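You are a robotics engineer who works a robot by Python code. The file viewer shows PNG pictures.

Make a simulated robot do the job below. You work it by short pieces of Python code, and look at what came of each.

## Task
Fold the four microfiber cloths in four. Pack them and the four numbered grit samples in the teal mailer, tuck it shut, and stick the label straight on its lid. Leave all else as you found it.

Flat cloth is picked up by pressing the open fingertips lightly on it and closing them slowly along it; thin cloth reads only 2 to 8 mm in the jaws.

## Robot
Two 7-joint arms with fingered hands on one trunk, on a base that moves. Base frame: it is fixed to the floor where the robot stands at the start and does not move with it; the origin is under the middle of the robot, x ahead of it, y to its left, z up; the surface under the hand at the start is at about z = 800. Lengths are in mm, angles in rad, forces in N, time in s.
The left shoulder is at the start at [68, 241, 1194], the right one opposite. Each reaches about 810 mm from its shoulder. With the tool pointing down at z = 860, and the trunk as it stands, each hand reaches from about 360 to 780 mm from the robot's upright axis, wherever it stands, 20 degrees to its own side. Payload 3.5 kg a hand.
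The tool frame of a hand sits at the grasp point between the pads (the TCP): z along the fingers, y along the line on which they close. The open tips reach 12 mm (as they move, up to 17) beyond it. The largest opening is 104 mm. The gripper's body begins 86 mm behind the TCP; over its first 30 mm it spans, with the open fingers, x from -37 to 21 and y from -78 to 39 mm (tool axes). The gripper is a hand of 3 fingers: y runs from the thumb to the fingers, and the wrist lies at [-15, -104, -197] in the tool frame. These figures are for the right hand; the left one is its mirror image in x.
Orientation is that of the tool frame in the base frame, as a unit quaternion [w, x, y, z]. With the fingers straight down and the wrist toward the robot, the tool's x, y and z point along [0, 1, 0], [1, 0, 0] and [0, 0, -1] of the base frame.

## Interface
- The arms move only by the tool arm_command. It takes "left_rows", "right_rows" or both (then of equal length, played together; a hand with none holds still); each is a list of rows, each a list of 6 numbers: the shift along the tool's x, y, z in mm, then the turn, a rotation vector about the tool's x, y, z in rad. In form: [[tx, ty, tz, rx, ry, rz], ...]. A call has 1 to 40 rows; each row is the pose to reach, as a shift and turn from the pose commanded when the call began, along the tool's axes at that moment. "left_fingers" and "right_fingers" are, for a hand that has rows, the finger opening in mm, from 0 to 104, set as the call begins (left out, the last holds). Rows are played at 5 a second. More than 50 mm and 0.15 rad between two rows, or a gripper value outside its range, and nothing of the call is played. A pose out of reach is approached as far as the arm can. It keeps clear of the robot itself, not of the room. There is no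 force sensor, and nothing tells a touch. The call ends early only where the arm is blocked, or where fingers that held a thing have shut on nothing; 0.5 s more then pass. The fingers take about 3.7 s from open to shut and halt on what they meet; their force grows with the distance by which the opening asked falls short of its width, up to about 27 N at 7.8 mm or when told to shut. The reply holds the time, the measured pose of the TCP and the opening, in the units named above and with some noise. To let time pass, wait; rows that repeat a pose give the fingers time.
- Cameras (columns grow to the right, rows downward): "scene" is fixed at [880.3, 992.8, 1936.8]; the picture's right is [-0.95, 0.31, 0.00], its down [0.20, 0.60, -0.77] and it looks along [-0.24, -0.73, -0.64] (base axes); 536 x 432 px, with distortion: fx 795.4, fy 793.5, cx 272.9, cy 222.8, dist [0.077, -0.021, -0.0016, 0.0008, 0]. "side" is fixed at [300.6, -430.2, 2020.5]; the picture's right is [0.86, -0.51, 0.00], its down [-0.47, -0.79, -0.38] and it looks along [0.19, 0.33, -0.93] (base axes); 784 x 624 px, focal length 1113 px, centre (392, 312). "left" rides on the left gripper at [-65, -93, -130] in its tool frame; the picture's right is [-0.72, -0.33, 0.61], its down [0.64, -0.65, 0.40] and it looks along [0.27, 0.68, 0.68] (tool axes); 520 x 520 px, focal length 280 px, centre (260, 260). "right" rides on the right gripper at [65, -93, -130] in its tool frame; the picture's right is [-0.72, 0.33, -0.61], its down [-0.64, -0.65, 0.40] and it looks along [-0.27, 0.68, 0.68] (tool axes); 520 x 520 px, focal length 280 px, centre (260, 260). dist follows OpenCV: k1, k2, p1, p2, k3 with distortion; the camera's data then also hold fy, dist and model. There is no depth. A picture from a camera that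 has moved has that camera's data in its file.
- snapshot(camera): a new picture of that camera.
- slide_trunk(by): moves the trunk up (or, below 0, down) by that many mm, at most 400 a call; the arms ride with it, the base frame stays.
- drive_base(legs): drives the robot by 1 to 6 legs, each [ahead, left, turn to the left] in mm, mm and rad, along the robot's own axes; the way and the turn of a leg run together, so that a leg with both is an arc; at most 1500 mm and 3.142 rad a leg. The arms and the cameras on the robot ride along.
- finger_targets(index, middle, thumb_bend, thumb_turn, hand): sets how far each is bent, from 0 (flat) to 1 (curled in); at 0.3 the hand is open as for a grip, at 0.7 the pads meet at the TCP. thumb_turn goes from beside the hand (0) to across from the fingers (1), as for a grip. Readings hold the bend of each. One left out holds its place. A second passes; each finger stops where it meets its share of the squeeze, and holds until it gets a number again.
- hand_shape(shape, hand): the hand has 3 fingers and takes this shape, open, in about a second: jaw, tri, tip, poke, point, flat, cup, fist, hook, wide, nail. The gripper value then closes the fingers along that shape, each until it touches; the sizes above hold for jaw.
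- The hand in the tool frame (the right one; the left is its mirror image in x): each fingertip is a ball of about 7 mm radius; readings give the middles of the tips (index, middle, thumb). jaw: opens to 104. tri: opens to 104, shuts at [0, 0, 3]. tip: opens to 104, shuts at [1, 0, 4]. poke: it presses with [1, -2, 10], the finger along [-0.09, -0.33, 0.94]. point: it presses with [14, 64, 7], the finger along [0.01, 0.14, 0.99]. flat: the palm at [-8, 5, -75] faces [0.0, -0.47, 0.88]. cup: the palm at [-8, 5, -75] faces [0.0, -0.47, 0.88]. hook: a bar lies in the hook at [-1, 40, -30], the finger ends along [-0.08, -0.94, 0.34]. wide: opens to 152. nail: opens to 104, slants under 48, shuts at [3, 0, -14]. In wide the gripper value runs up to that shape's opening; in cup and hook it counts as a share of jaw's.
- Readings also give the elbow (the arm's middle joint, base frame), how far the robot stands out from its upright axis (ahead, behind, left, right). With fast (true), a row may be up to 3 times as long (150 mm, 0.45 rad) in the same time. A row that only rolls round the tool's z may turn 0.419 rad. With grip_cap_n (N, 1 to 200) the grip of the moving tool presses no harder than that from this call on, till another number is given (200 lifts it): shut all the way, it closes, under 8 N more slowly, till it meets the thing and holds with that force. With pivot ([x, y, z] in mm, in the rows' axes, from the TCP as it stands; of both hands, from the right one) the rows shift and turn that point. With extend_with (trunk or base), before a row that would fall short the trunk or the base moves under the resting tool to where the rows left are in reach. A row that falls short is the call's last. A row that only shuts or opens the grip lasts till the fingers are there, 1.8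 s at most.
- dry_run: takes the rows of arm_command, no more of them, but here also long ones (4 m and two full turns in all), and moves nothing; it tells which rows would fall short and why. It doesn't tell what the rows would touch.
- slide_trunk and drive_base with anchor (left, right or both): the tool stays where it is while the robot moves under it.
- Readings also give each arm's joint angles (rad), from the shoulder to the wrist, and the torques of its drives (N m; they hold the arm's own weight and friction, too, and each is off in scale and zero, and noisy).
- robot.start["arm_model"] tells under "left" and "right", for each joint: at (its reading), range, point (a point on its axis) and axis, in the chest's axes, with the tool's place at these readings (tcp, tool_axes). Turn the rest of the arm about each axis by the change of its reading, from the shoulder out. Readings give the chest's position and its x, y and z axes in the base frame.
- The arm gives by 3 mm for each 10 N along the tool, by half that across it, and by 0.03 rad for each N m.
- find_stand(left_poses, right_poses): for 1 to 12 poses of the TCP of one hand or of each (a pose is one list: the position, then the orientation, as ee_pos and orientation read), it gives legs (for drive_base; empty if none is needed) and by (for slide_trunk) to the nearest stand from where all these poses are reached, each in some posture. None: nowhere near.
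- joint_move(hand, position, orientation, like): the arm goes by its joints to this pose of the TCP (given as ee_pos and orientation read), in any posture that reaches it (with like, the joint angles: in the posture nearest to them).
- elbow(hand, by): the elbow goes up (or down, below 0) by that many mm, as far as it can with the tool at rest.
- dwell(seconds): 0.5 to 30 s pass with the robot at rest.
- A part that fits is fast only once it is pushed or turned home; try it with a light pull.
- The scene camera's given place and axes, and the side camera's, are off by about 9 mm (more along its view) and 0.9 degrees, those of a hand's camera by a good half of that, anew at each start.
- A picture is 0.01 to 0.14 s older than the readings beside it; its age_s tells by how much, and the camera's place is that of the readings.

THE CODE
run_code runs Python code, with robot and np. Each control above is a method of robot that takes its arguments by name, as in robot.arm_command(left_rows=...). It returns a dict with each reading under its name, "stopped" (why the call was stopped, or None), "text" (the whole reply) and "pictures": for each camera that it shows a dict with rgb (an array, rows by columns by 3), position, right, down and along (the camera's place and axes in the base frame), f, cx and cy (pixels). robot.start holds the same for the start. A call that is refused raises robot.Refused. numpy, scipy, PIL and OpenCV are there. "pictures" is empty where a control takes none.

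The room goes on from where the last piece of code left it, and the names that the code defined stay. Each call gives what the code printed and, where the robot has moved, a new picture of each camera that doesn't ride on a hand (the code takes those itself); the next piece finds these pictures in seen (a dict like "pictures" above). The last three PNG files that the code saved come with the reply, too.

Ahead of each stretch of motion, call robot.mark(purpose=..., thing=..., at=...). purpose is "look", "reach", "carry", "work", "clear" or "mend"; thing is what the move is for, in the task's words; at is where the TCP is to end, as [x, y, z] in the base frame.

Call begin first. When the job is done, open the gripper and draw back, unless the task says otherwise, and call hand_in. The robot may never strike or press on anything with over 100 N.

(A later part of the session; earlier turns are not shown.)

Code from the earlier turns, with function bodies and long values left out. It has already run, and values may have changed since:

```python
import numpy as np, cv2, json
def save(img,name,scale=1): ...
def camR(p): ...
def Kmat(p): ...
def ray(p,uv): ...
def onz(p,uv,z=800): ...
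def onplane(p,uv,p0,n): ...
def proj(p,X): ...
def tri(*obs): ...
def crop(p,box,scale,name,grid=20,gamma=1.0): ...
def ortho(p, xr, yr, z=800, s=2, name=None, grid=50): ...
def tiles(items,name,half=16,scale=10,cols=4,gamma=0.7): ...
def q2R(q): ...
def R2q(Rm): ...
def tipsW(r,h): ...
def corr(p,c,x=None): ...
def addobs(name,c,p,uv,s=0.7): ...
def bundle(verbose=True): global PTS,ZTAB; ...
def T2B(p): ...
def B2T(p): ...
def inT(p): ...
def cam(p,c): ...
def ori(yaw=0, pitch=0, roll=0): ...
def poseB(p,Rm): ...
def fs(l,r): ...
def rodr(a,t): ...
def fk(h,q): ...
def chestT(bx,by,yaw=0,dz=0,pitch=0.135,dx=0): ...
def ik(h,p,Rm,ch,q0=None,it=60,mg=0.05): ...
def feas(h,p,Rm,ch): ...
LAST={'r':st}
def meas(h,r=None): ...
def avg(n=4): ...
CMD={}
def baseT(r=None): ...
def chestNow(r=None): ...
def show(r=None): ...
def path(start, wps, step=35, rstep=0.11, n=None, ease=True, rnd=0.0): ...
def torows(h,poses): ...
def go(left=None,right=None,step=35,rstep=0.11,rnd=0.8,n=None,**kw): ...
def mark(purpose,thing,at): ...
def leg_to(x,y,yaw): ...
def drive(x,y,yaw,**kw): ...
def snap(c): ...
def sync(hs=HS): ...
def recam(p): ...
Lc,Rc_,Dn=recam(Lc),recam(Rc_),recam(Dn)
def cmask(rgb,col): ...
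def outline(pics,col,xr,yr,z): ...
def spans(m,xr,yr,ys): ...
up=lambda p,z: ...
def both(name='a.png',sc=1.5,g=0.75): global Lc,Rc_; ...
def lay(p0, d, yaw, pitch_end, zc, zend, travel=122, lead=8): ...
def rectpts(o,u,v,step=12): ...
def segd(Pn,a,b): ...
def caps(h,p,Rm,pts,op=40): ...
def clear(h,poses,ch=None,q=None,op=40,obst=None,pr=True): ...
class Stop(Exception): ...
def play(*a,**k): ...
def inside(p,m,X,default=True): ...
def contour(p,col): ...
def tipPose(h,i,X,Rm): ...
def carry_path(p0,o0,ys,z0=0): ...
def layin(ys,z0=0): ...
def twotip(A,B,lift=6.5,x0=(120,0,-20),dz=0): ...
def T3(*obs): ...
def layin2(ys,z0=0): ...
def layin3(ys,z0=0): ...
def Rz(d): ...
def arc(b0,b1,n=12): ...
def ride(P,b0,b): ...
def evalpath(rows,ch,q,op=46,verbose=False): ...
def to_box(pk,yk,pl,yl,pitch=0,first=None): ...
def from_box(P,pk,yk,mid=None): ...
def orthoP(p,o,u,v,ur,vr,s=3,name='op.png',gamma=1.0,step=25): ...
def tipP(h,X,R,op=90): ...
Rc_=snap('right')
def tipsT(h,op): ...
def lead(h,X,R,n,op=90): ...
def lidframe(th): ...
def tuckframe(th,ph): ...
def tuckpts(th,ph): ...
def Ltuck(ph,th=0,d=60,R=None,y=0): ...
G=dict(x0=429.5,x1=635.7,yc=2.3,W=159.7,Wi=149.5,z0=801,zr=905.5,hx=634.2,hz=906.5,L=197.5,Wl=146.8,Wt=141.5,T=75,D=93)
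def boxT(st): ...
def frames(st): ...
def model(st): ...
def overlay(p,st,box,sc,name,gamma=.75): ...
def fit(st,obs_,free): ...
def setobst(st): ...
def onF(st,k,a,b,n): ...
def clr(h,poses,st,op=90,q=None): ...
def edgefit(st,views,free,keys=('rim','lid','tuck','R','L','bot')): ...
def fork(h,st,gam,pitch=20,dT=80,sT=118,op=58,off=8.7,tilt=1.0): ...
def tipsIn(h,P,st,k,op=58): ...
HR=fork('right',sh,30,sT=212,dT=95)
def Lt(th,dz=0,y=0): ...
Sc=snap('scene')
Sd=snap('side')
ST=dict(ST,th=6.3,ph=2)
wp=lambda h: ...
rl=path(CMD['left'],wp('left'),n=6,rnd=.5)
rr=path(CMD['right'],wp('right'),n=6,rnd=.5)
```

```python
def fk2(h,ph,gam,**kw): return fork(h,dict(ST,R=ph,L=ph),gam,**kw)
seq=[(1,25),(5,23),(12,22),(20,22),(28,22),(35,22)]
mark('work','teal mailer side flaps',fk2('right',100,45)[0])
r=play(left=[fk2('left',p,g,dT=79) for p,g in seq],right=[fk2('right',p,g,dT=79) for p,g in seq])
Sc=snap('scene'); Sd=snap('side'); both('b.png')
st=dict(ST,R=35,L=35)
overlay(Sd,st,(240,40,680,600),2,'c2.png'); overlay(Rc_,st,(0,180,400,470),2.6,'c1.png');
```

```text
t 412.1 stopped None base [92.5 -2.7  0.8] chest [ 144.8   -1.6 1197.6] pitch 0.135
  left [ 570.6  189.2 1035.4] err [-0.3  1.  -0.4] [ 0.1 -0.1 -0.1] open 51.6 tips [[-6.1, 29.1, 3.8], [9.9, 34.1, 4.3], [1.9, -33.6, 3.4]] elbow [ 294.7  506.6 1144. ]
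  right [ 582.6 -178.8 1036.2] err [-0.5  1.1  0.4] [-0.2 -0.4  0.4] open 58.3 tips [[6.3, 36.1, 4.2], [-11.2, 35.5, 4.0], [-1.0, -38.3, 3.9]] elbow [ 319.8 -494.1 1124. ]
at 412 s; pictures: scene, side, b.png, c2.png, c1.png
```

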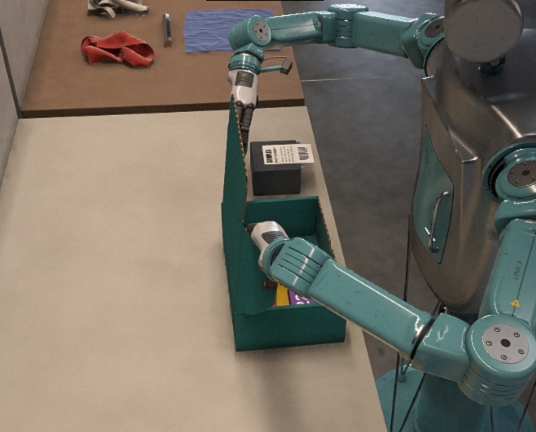

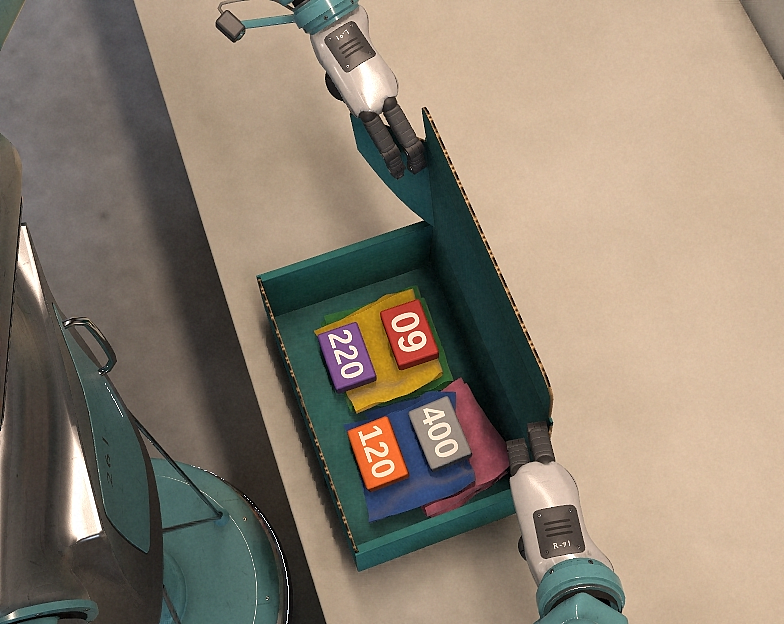

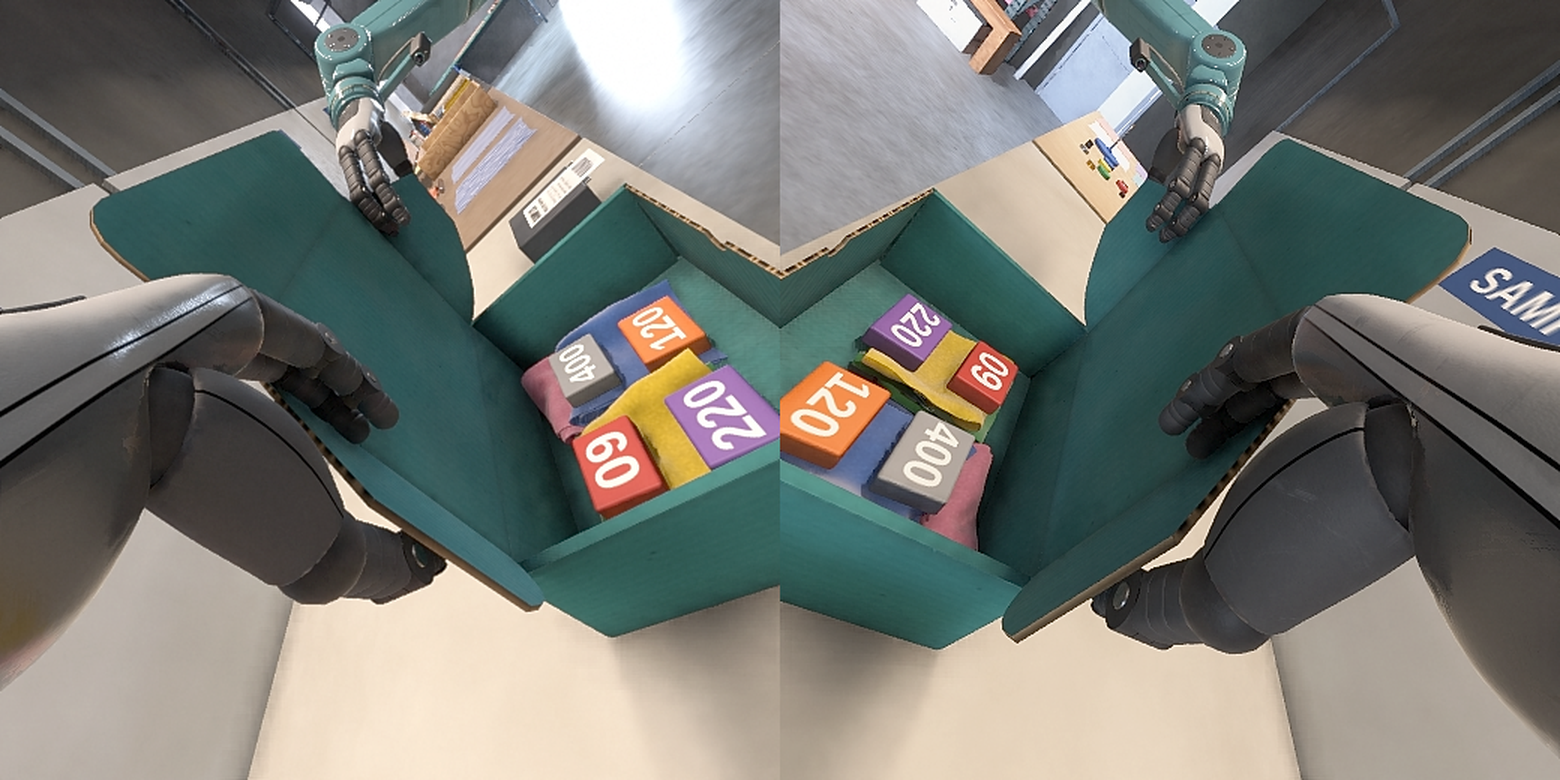

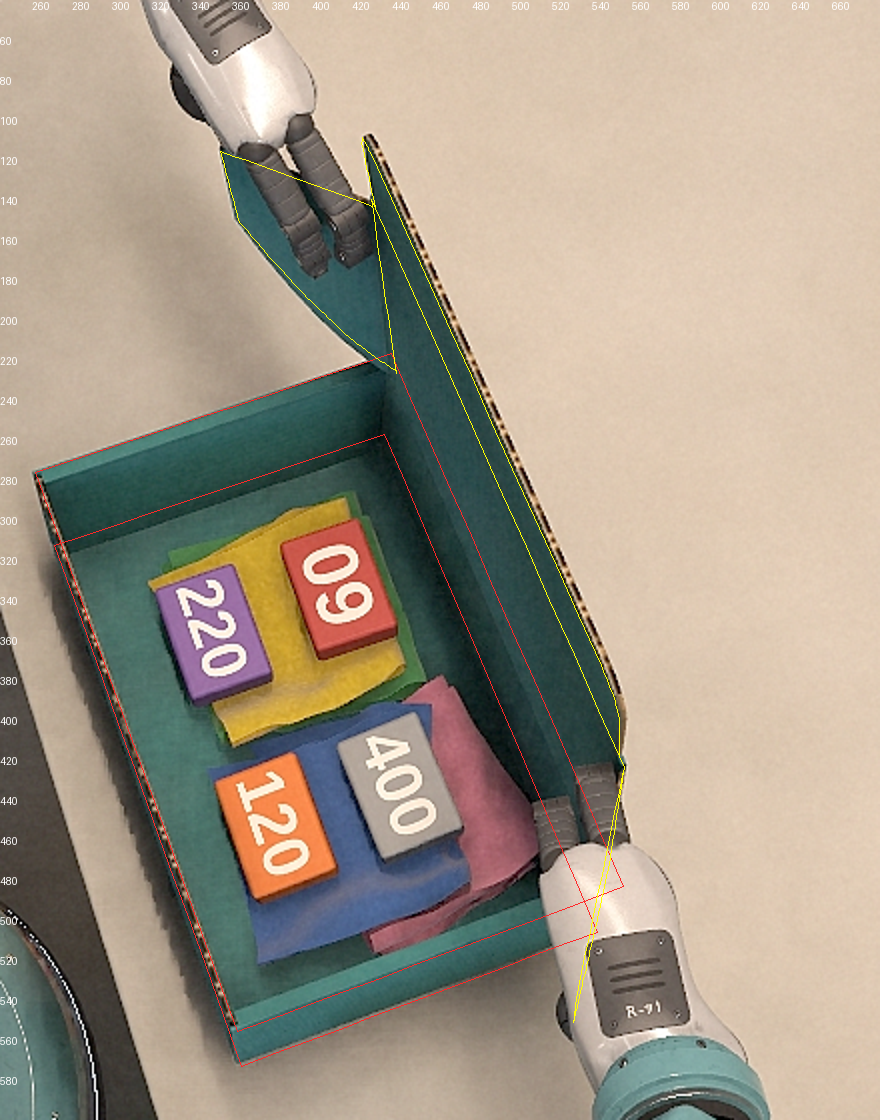

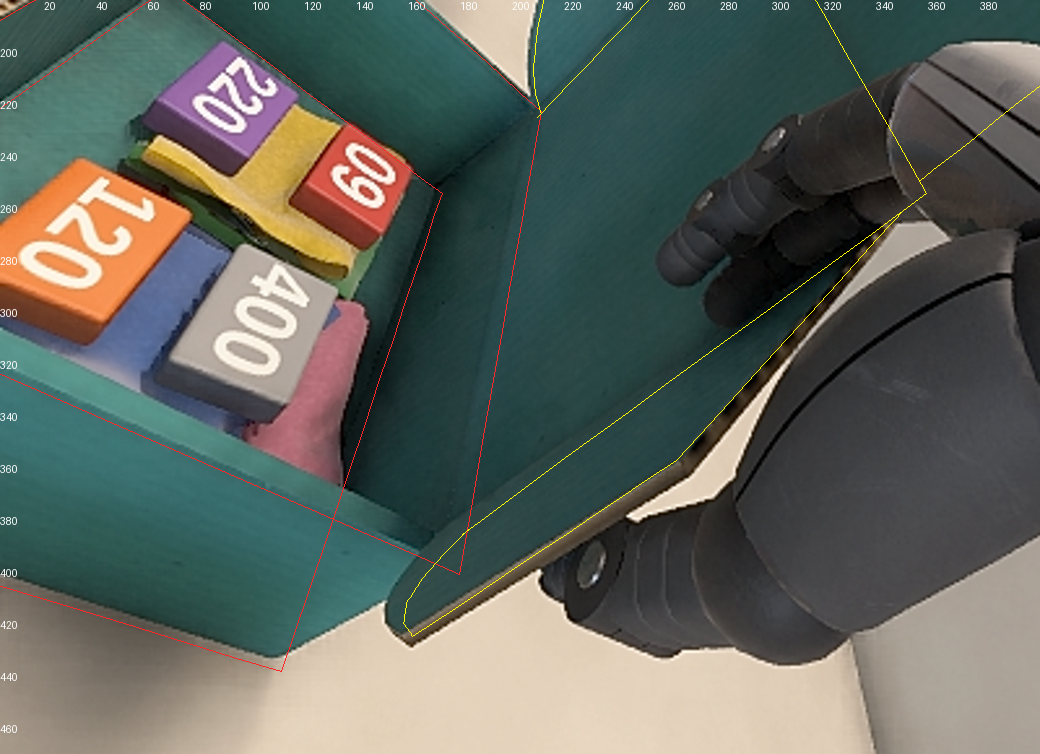

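```python
def seqposes(h,seq):
    return [fork(h,dict(ST,th=th,R=ph,L=ph),g,dT=d,sT=s,tilt=tl,off=8.7) for th,ph,g,d,s,tl in seq]
t0=ST['th']
seqA=[(t0,42,23,78,118,1),(t0,50,25,77,119,1),(t0,58,29,75,120,1),(t0,66,35,73,121,1),(t0,74,42,71,122,1),(t0,82,50,70,122,1),(t0,89,57,69,122,1),(t0,94,62,68,122,1)]
seqB=[(th,94,62+(th-t0)*.25,68,122,(t0+(th-t0)*.7)/th) for th in (9,14,20,26,32,38,43)]
for h in ('right','left'):
    q=np.array(LAST['r'][h+'_joint angles'])
    for sq,P in zip(seqA+seqB,seqposes(h,seqA+seqB)):
        st=dict(ST,th=sq[0],R=sq[1],L=sq[1]); c=clear(h,[P],op=58,obst=setobst(st),q=q,pr=False); q=c[2]
        if h=='right' or c[1]>1: print(h,sq[:3],np.round(P[0]),{k:v[:2] for k,v in c[0].items() if v[0]<25},round(float(c[1])),np.round(c[2],1),'el',np.round(c[3][3]))
r=play(left=seqposes('left',seqA+seqB),right=seqposes('right',seqA+seqB),dry=True); print(r['text'][:300])
```

```text
right (6.3, 42, 23) [ 579. -175. 1035.] {'lid': (5, 'fing2'), 'tuck': (9, 'fing2'), 'R': (0, 'fing2')} 0 [ 1.1  1.1 -0.9  1.9  1.9 -0.9 -0.7] el [ 307. -502. 1128.]
right (6.3, 50, 25) [ 574. -169. 1036.] {'lid': (5, 'fing2'), 'tuck': (9, 'fing2'), 'R': (1, 'thumb')} 0 [ 1.1  1.2 -1.   2.1  1.8 -0.8 -0.5] el [ 298. -508. 1134.]
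right (6.3, 58, 29) [ 570. -161. 1036.] {'lid': (6, 'fing2'), 'tuck': (10, 'fing2'), 'R': (1, 'thumb')} 0 [ 1.2  1.2 -1.   2.1  1.6 -0.7 -0.4] el [ 295. -510. 1136.]
right (6.3, 66, 35) [ 567. -152. 1037.] {'lid': (8, 'fing2'), 'tuck': (12, 'fing2'), 'R': (0, 'thumb')} 0 [ 1.2  1.2 -1.   2.2  1.5 -0.7 -0.2] el [ 297. -509. 1136.]
right (6.3, 74, 42) [ 564. -143. 1038.] {'lid': (9, 'fing2'), 'tuck': (12, 'fing2'), 'R': (-1, 'thumb')} 0 [ 1.2  1.2 -1.   2.2  1.5 -0.7 -0.1] el [ 301. -507. 1135.]
right (6.3, 82, 50) [ 561. -133. 1038.] {'lid': (11, 'fing2'), 'tuck': (14, 'fing2'), 'R': (-1, 'thumb')} 0 [ 1.2  1.1 -1.   2.2  1.4 -0.7 -0.1] el [ 307. -503. 1132.]
right (6.3, 89, 57) [ 560. -125. 1038.] {'lid': (12, 'fing2'), 'tuck': (15, 'fing2'), 'R': (-1, 'thumb')} 0 [ 1.2  1.1 -1.   2.2  1.4 -0.7 -0. ] el [ 313. -499. 1129.]
right (6.3, 94, 62) [ 561. -119. 1038.] {'lid': (12, 'fing2'), 'tuck': (15, 'fing2'), 'R': (0, 'thumb')} 0 [ 1.2  1.1 -1.   2.2  1.3 -0.7  0. ] el [ 317. -496. 1127.]
right (9, 94, 62.675) [ 554. -119. 1034.] {'lid': (12, 'fing2'), 'tuck': (15, 'fing2'), 'R': (0, 'thumb')} 0 [ 1.2  1.1 -1.   2.3  1.3 -0.7  0. ] el [ 311. -500. 1127.]
right (14, 94, 63.925) [ 543. -119. 1027.] {'lid': (12, 'fing2'), 'tuck': (15, 'fing2'), 'R': (0, 'thumb')} 0 [ 1.1  1.2 -1.   2.3  1.2 -0.6  0. ] el [ 298. -506. 1125.]
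right (20, 94, 65.425) [ 531. -119. 1017.] {'lid': (12, 'fing2'), 'tuck': (15, 'fing2'), 'R': (0, 'thumb')} 0 [ 1.   1.2 -1.   2.4  1.1 -0.5  0. ] el [ 284. -512. 1123.]
right (26, 94, 66.925) [ 520. -119. 1006.] {'lid': (12, 'fing2'), 'tuck': (14, 'palm'), 'R': (0, 'thumb')} 0 [ 1.   1.2 -1.   2.4  1.  -0.5  0. ] el [ 271. -517. 1121.]
right (32, 94, 68.425) [ 510. -119.  994.] {'lid': (11, 'fing2'), 'tuck': (11, 'palm'), 'R': (0, 'thumb')} 0 [ 0.9  1.3 -1.   2.4  0.8 -0.4  0. ] el [ 259. -520. 1116.]
right (38, 94, 69.925) [ 502. -119.  981.] {'lid': (11, 'fing2'), 'tuck': (8, 'palm'), 'R': (0, 'thumb')} 0 [ 0.7  1.3 -1.   2.5  0.6 -0.3  0.1] el [ 248. -521. 1110.]
right (43, 94, 71.175) [ 496. -119.  969.] {'lid': (11, 'fing2'), 'tuck': (5, 'palm'), 'R': (0, 'thumb')} 0 [ 0.6  1.3 -1.   2.5  0.5 -0.3  0.1] el [ 239. -521. 1102.]
left (32, 94, 68.425) [502. 123. 994.] {'lid': (11, 'fing2'), 'tuck': (11, 'palm'), 'L': (0, 'thumb')} 6 [ 1.   1.3 -1.2  2.5  0.6 -0.4  0.3] el [ 253.  521. 1130.]
left (38, 94, 69.925) [494. 122. 981.] {'lid': (11, 'fing2'), 'tuck': (8, 'palm'), 'L': (0, 'thumb')} 8 [ 0.9  1.3 -1.3  2.5  0.3 -0.3  0.4] el [ 245.  522. 1125.]
left (43, 94, 71.175) [488. 121. 969.] {'lid': (11, 'fing2'), 'tuck': (5, 'palm'), 'L': (0, 'thumb')} 8 [ 0.9  1.3 -1.3  2.5  0.  -0.3  0.5] el [ 238.  522. 1118.]
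dry: every row is in reach
left fingertips at the last pose, as now bent (base frame): [[498.0, -14.0, 979.0], [513.0, -15.0, 989.0], [507.0, 42.0, 952.0]]
right fingertips at the last pose, as now bent (base frame): [[467.0, -187.0, 981.0], [479.0, -196.0, 989.0], [450.0, -251.0, 949.0]]
every row is in reach
left fingertips at the last pose, as now bent (base frame): [[498.0, -14.0, 979.0], [513.0, -15.0, 989.0], [507.0, 42.0, 952.0]]
right fingertips at the last pose, as now bent (base frame): [[467.0, -187.0, 981.0], [479.0, -196.0, 989.0], [450.0, -251.0, 949.0]]
at 412 s; pictures: scene, side
```

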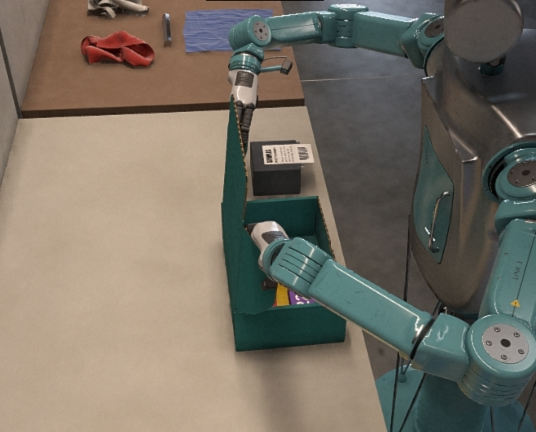

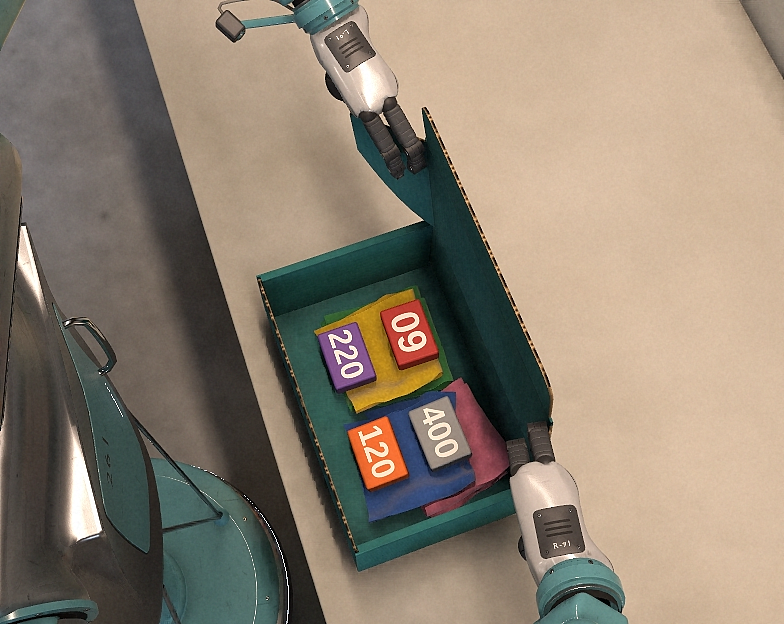

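```python
seqA[-1]=(t0,93,62,68,122,1)
r=play(left=seqposes('left',seqA),right=seqposes('right',seqA))
Sc=snap('scene'); Sd=snap('side'); both('b.png')
st=dict(ST,R=93,L=93)
overlay(Lc,st,(100,60,520,480),2.4,'c2.png'); overlay(Rc_,st,(0,60,420,480),2.4,'c1.png');
```

```text
t 414.4 stopped None base [92.5 -2.7  0.8] chest [ 144.6   -1.8 1197.5] pitch 0.135
  left [ 551.9  128.3 1037.3] err [-0.1  1.4 -0.2] [ 0.   0.2 -0.2] open 57.8 tips [[-6.0, 36.0, 4.0], [10.8, 35.7, 4.2], [-0.1, -36.3, 3.0]] elbow [ 301.6  503.  1145. ]
  right [ 559.4 -119.6 1037.7] err [-0.8  0.3  0.2] [-0.3 -0.1  0.3] open 58.1 tips [[6.3, 36.1, 4.2], [-11.2, 35.5, 4.0], [-0.5, -37.9, 2.2]] elbow [ 317.3 -496.7 1130. ]
at 415 s; pictures: scene, side, b.png, c2.png, c1.png
```

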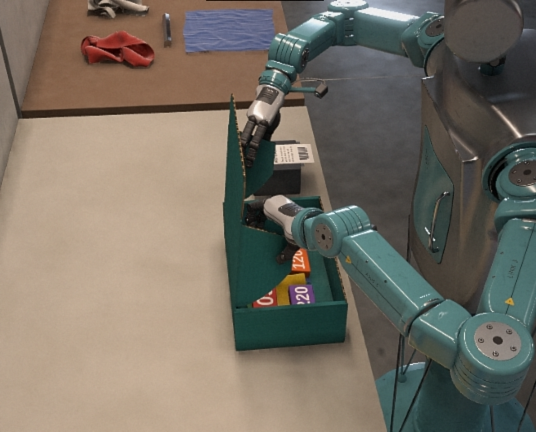

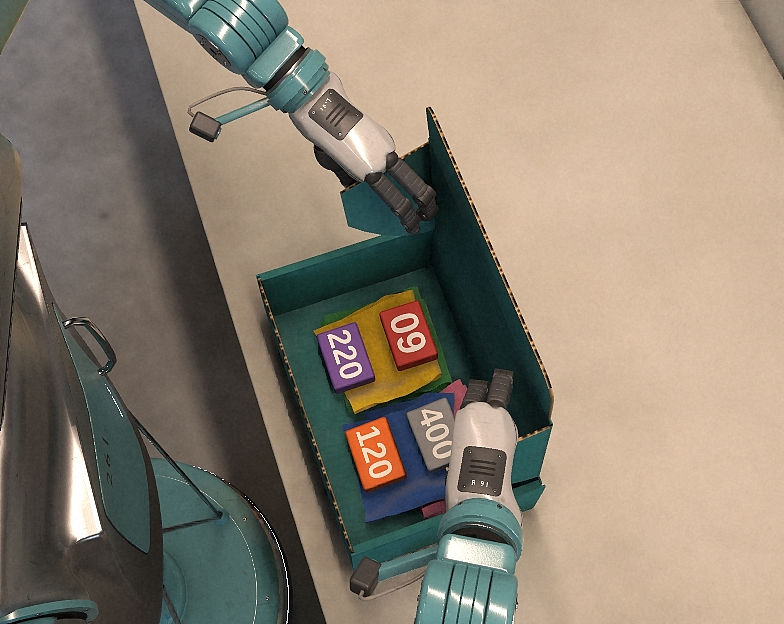

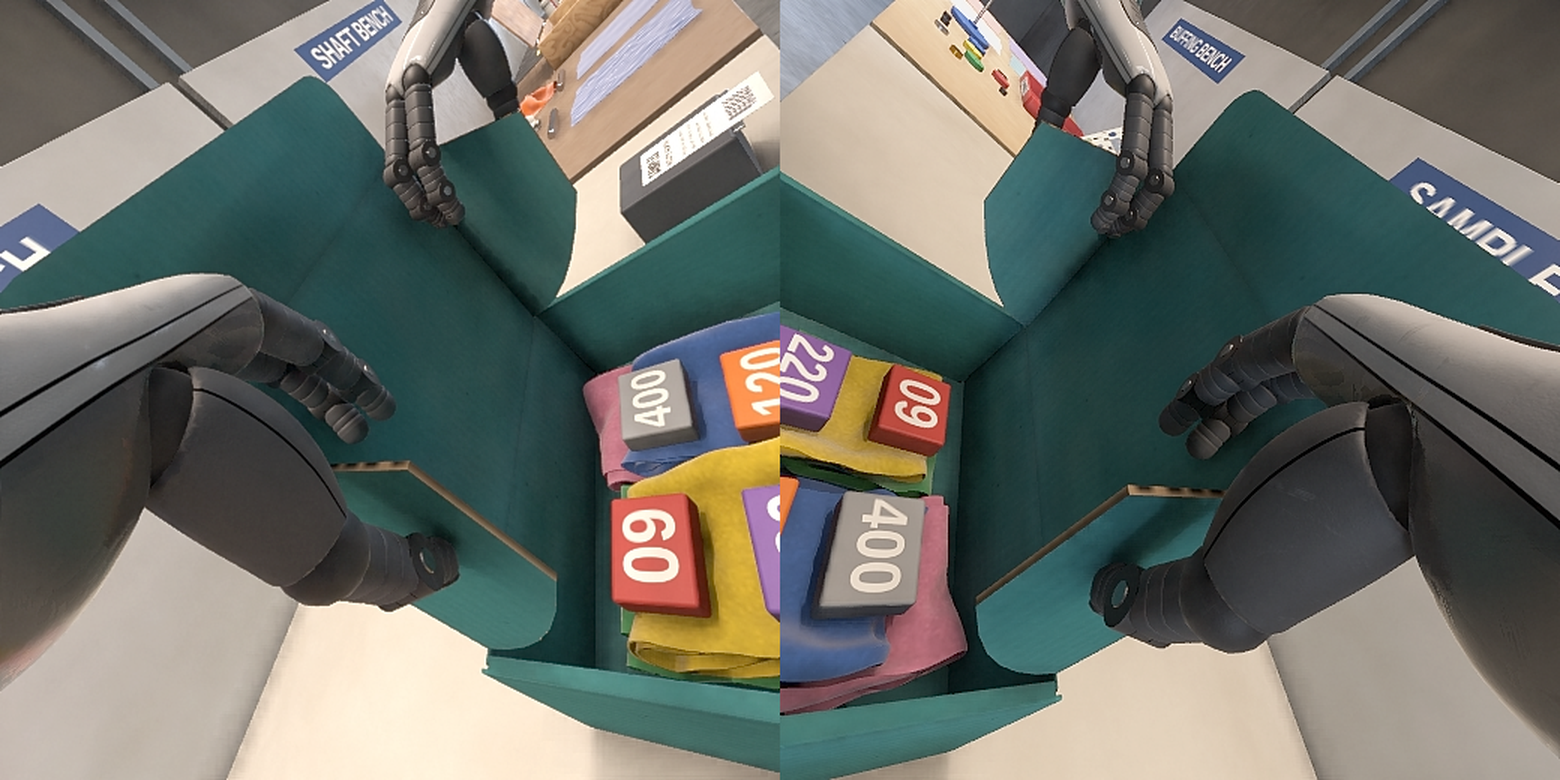

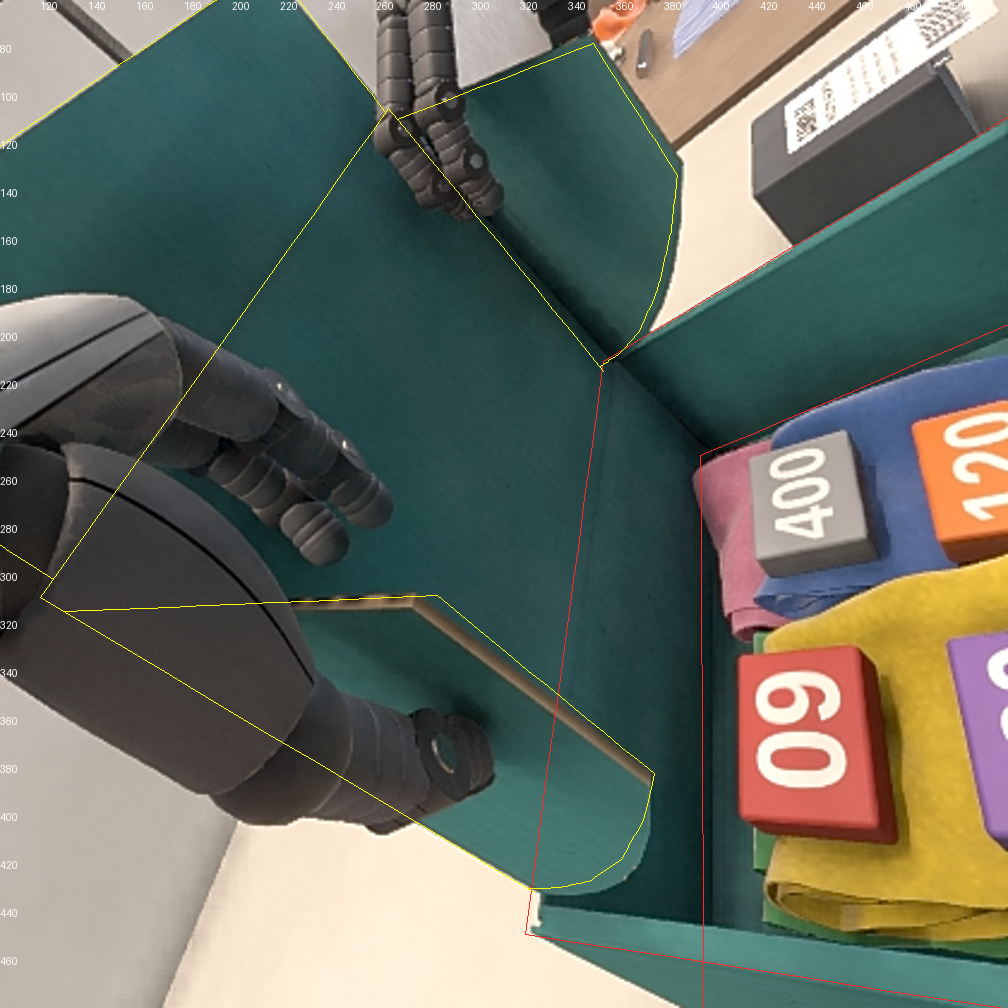

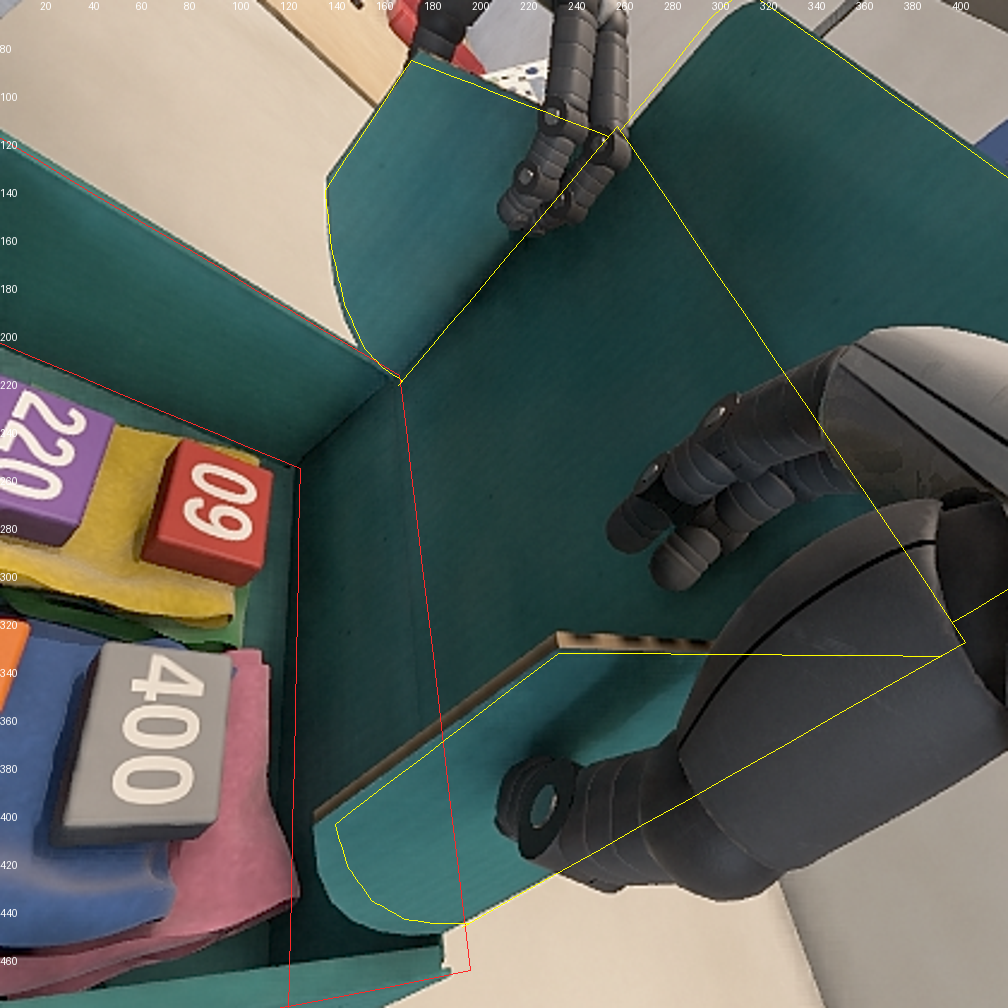

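```python
f,R_=boxT(ST); c0_=np.array([532.,2.3,0])
tob=lambda X: np.round((np.array(X)-c0_-[ST['dx'],ST['dy'],0])@R_+c0_,1)
for nm,a,b in [('L1',(371,384),(135,134)),('L2',(272,310),(171,83)),('R1',(384,126),(131,402)),('R2',(347,77),(232,325))]:
    X,e=tri((Lc,a),(Rc_,b)); print(nm,tob(X),e)
for uv in [(325,433),(420,446),(515,459)]: print('Lwall in',tob(onz(Lc,uv,906.5)))
for uv in [(325,447),(420,463),(515,478)]: print('Lwall out',tob(onz(Lc,uv,906.5)))
for uv in [(183,449),(100,459),(40,467)]: print('Rwall in',tob(onz(Rc_,uv,906.5)))
for uv in [(183,462),(100,475)]: print('Rwall out',tob(onz(Rc_,uv,906.5)))
crop(Rc_,(0,380,240,520),4.5,'c1.png',gamma=.6); crop(Lc,(290,370,520,510),4.5,'c2.png',gamma=.6)
```

```text
L1 [529.1 147.  985.6] [0.1, 0.1]
L2 [ 524.1  146.9 1055.4] [1.5, 1.5]
R1 [ 525.3 -140.5  985.6] [0.7, 0.7]
R2 [ 522.6 -137.4 1054.2] [0.4, 0.4]
Lwall in [629.7 150.  906.5]
Lwall in [549.6 152.1 906.5]
Lwall in [501.2 153.4 906.5]
Lwall out [627.8 160.2 906.5]
Lwall out [550.2 161.3 906.5]
Lwall out [503.  161.6 906.5]
Rwall in [ 623.3 -145.8  906.5]
Rwall in [ 555.5 -145.   906.5]
Rwall in [ 522.  -145.   906.5]
Rwall out [ 622.1 -154.6  906.5]
Rwall out [ 556.1 -153.6  906.5]
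at 415 s; pictures: c1.png, c2.png
```

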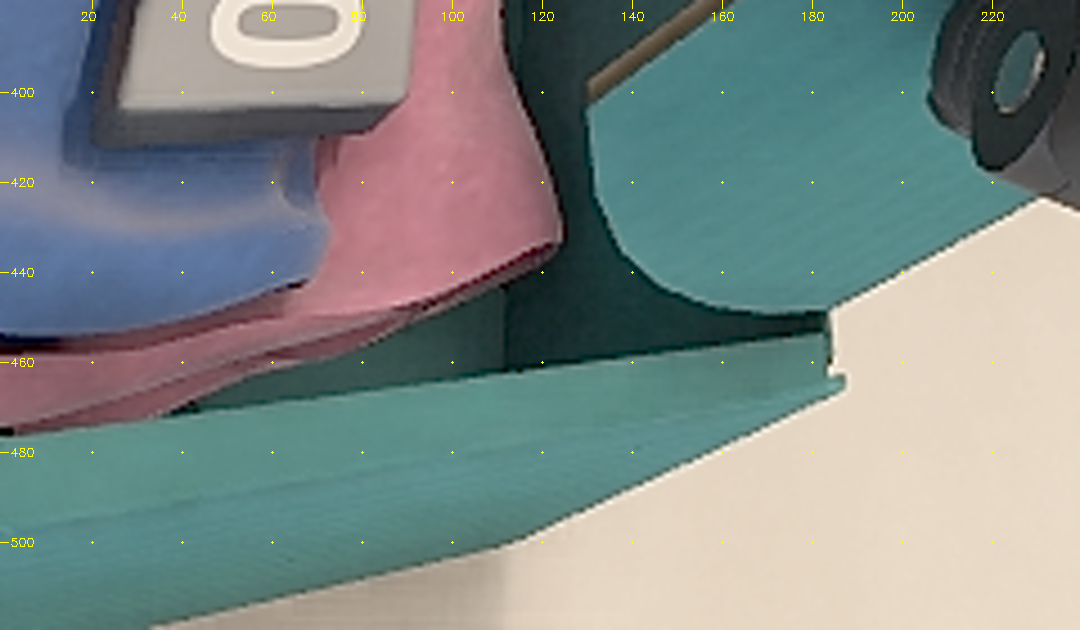

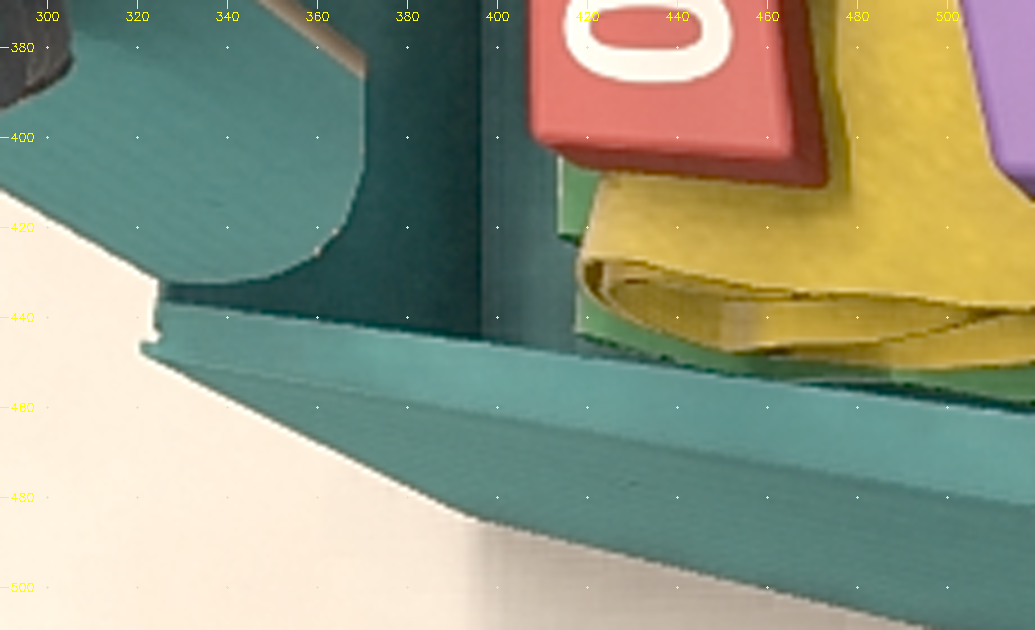

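```python
seqB=[(th,93,62+(th-t0)*.35,68,122,(t0+(th-t0)*.75)/th) for th in (9,14,20,26,32,38,43)]
mark('work','teal mailer lid',seqposes('right',seqB)[-1][0])
r=play(left=seqposes('left',seqB[:4]),right=seqposes('right',seqB[:4]))
Sc=snap('scene'); Sd=snap('side'); both('b.png')
st=dict(ST,dx=-13,th=26,R=93,L=93)
overlay(Sc,st,(200,80,380,365),3.6,'c1.png');
```

```text
t 415.9 stopped None base [92.5 -2.7  0.8] chest [ 144.7   -1.9 1197.5] pitch 0.135
  left [ 509.8  124.2 1005.8] err [-0.5  0.6  0.3] [ 0.1 -0.2 -0.3] open 56.9 tips [[-6.0, 36.0, 4.0], [10.8, 35.7, 4.2], [0.0, -36.3, 2.8]] elbow [ 259.1  519.3 1134. ]
  right [ 517.7 -118.5 1005.7] err [-0.7  0.9  0.2] [-0.  -0.2  0.3] open 56.9 tips [[6.3, 36.1, 4.2], [-11.2, 35.5, 4.0], [0.3, -36.2, 3.3]] elbow [ 271.8 -517.9 1125. ]
at 416 s; pictures: scene, side, b.png, c1.png
```

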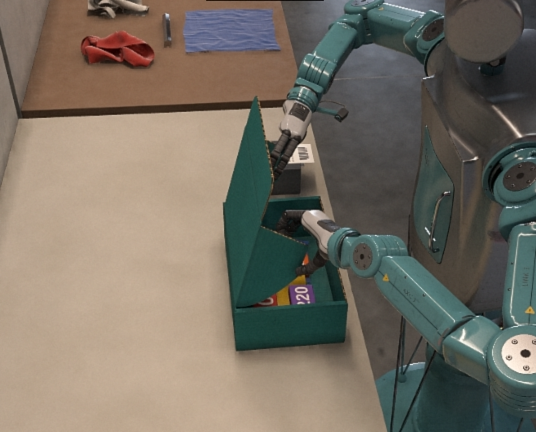

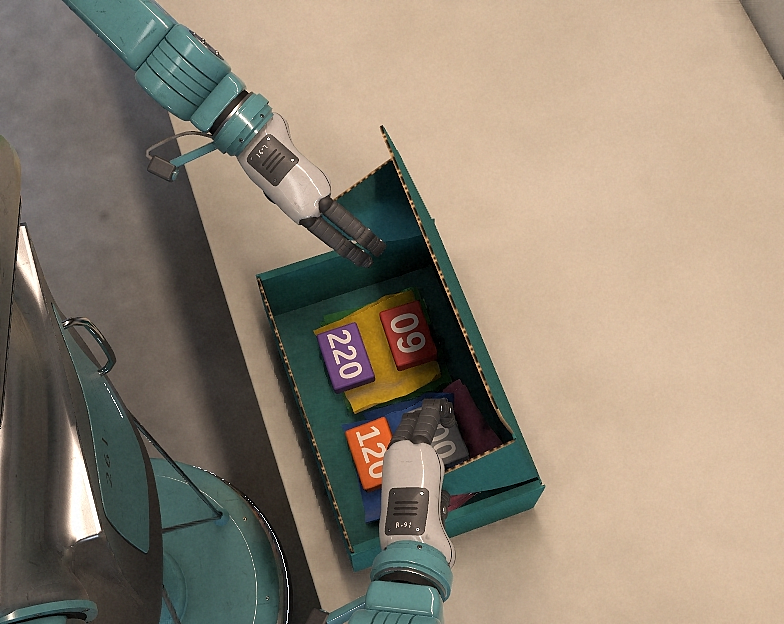

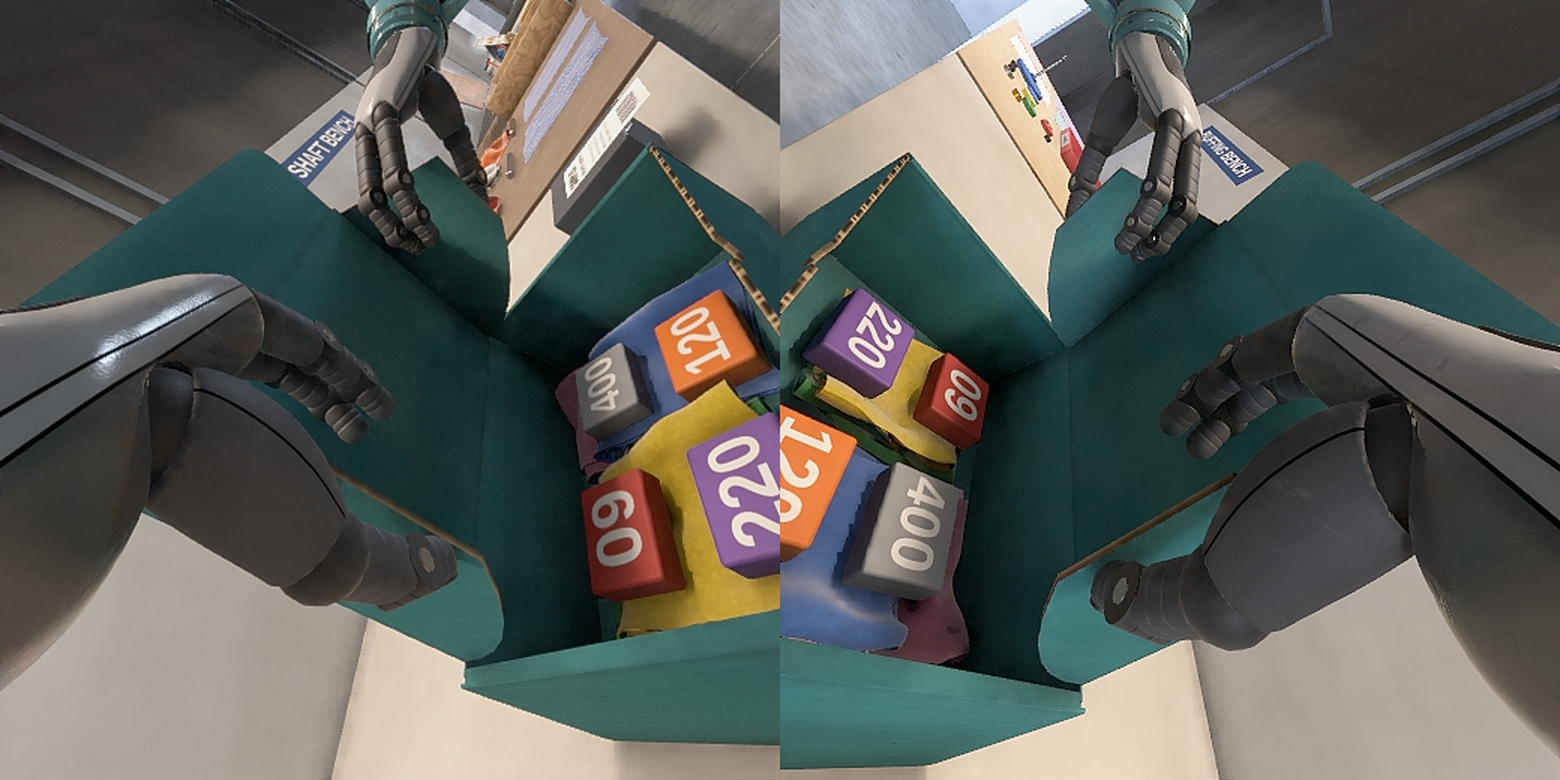

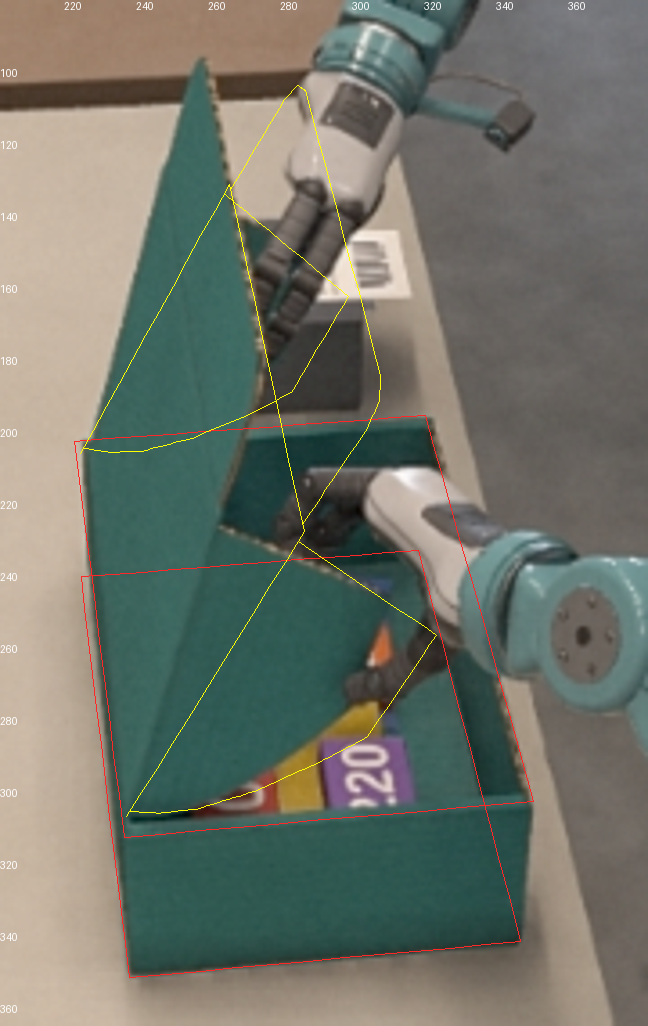

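```python
G['yc']=3.0
ST=dict(ST,dx=-13.5,dy=0,yaw=1.8,th=14,ph=2,R=92,L=92)
overlay(Sc,ST,(200,80,380,365),3.6,'c1.png')
print(tipsIn('right',meas('right'),ST,'R'),tipsIn('left',meas('left'),ST,'L'))
s17=dict(ST,th=17,R=75,L=75)
def Rst(s,n=9,yaw=35,pt=72,y=-6,op=58,st=s17): return lead('right',onF(st,'lid',s,y,n),ori(yaw,pt),-frames(st)['lid'][3],op=op)
for yaw in (25,35,45):
  for pt in (62,72,80):
    S=Rst(184,yaw=yaw,pt=pt); q=feas('right',S[0],S[1],chestNow())
    c=clr('right',[S],dict(s17,R=85),op=58,q=q[0]); S2=Rst(135,yaw=yaw,pt=pt); c2=clr('right',[S2],dict(s17,R=85,ph=95),op=58,q=q[0])
    print(yaw,pt,{k:v for k,v in c[0].items() if v[0]<40},c[1:],'| low',{k:v for k,v in c2[0].items() if v[0]<40},c2[1])
```

```text
[[131.8, 73.2, 57.4], [133.7, 57.6, 51.1], [104.7, 89.7, -8.1]] [[131.8, 73.4, 57.4], [133.8, 57.7, 51.1], [105.0, 90.0, -8.1]]
25 62 {'lid': (-2, 'fing'), 'tuck': (1, 'fing')} (0.0, array([  89., -128.,  925.])) | low {'lid': (-1, 'fing'), 'tuck': (-17, 'palm')} 0.1
25 72 {'lid': (-2, 'fing'), 'tuck': (2, 'fing')} (0.1, array([ 111., -208.,  899.])) | low {'walls': (26, 'wrist'), 'lid': (-1, 'fing'), 'tuck': (-1, 'palm')} 0.1
25 80 {'lid': (-2, 'fing'), 'tuck': (3, 'fing')} (0.1, array([ 103., -189.,  904.])) | low {'walls': (-3, 'wrist'), 'lid': (-1, 'fing'), 'tuck': (10, 'fing2')} 0.0
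35 62 {'lid': (0, 'fing'), 'tuck': (2, 'fing')} (0.0, array([ 171., -278.,  894.])) | low {'lid': (0, 'fing'), 'tuck': (-21, 'palm'), 'R': (31, 'wrist')} 0.1
35 72 {'lid': (0, 'fing'), 'tuck': (3, 'fing')} (0.0, array([ 154., -281.,  895.])) | low {'walls': (17, 'wrist'), 'lid': (0, 'fing'), 'tuck': (-4, 'palm'), 'R': (36, 'wrist')} 0.1
35 80 {'walls': (32, 'wrist'), 'lid': (0, 'fing'), 'tuck': (4, 'fing'), 'R': (39, 'wrist')} (0.1, array([ 158., -285.,  895.])) | low {'walls': (-15, 'wrist'), 'lid': (0, 'fing'), 'tuck': (10, 'palm'), 'R': (39, 'wrist')} 0.1
45 62 {'lid': (1, 'fing'), 'tuck': (2, 'fing'), 'R': (27, 'wrist')} (0.0, array([ 197., -318.,  903.])) | low {'lid': (1, 'fing'), 'tuck': (-21, 'palm'), 'R': (2, 'wrist')} 0.1
45 72 {'lid': (1, 'fing'), 'tuck': (3, 'fing'), 'R': (13, 'wrist')} (0.0, array([ 195., -340.,  910.])) | low {'walls': (7, 'wrist'), 'lid': (1, 'fing'), 'tuck': (-4, 'palm'), 'R': (7, 'wrist')} 0.1
45 80 {'walls': (22, 'wrist'), 'lid': (1, 'fing'), 'tuck': (4, 'fing'), 'R': (11, 'wrist')} (0.2, array([ 132., -138.,  912.])) | low {'walls': (-27, 'wrist'), 'lid': (1, 'fing'), 'tuck': (10, 'palm'), 'R': (11, 'wrist')} 0.1
at 416 s; pictures: c1.png
```

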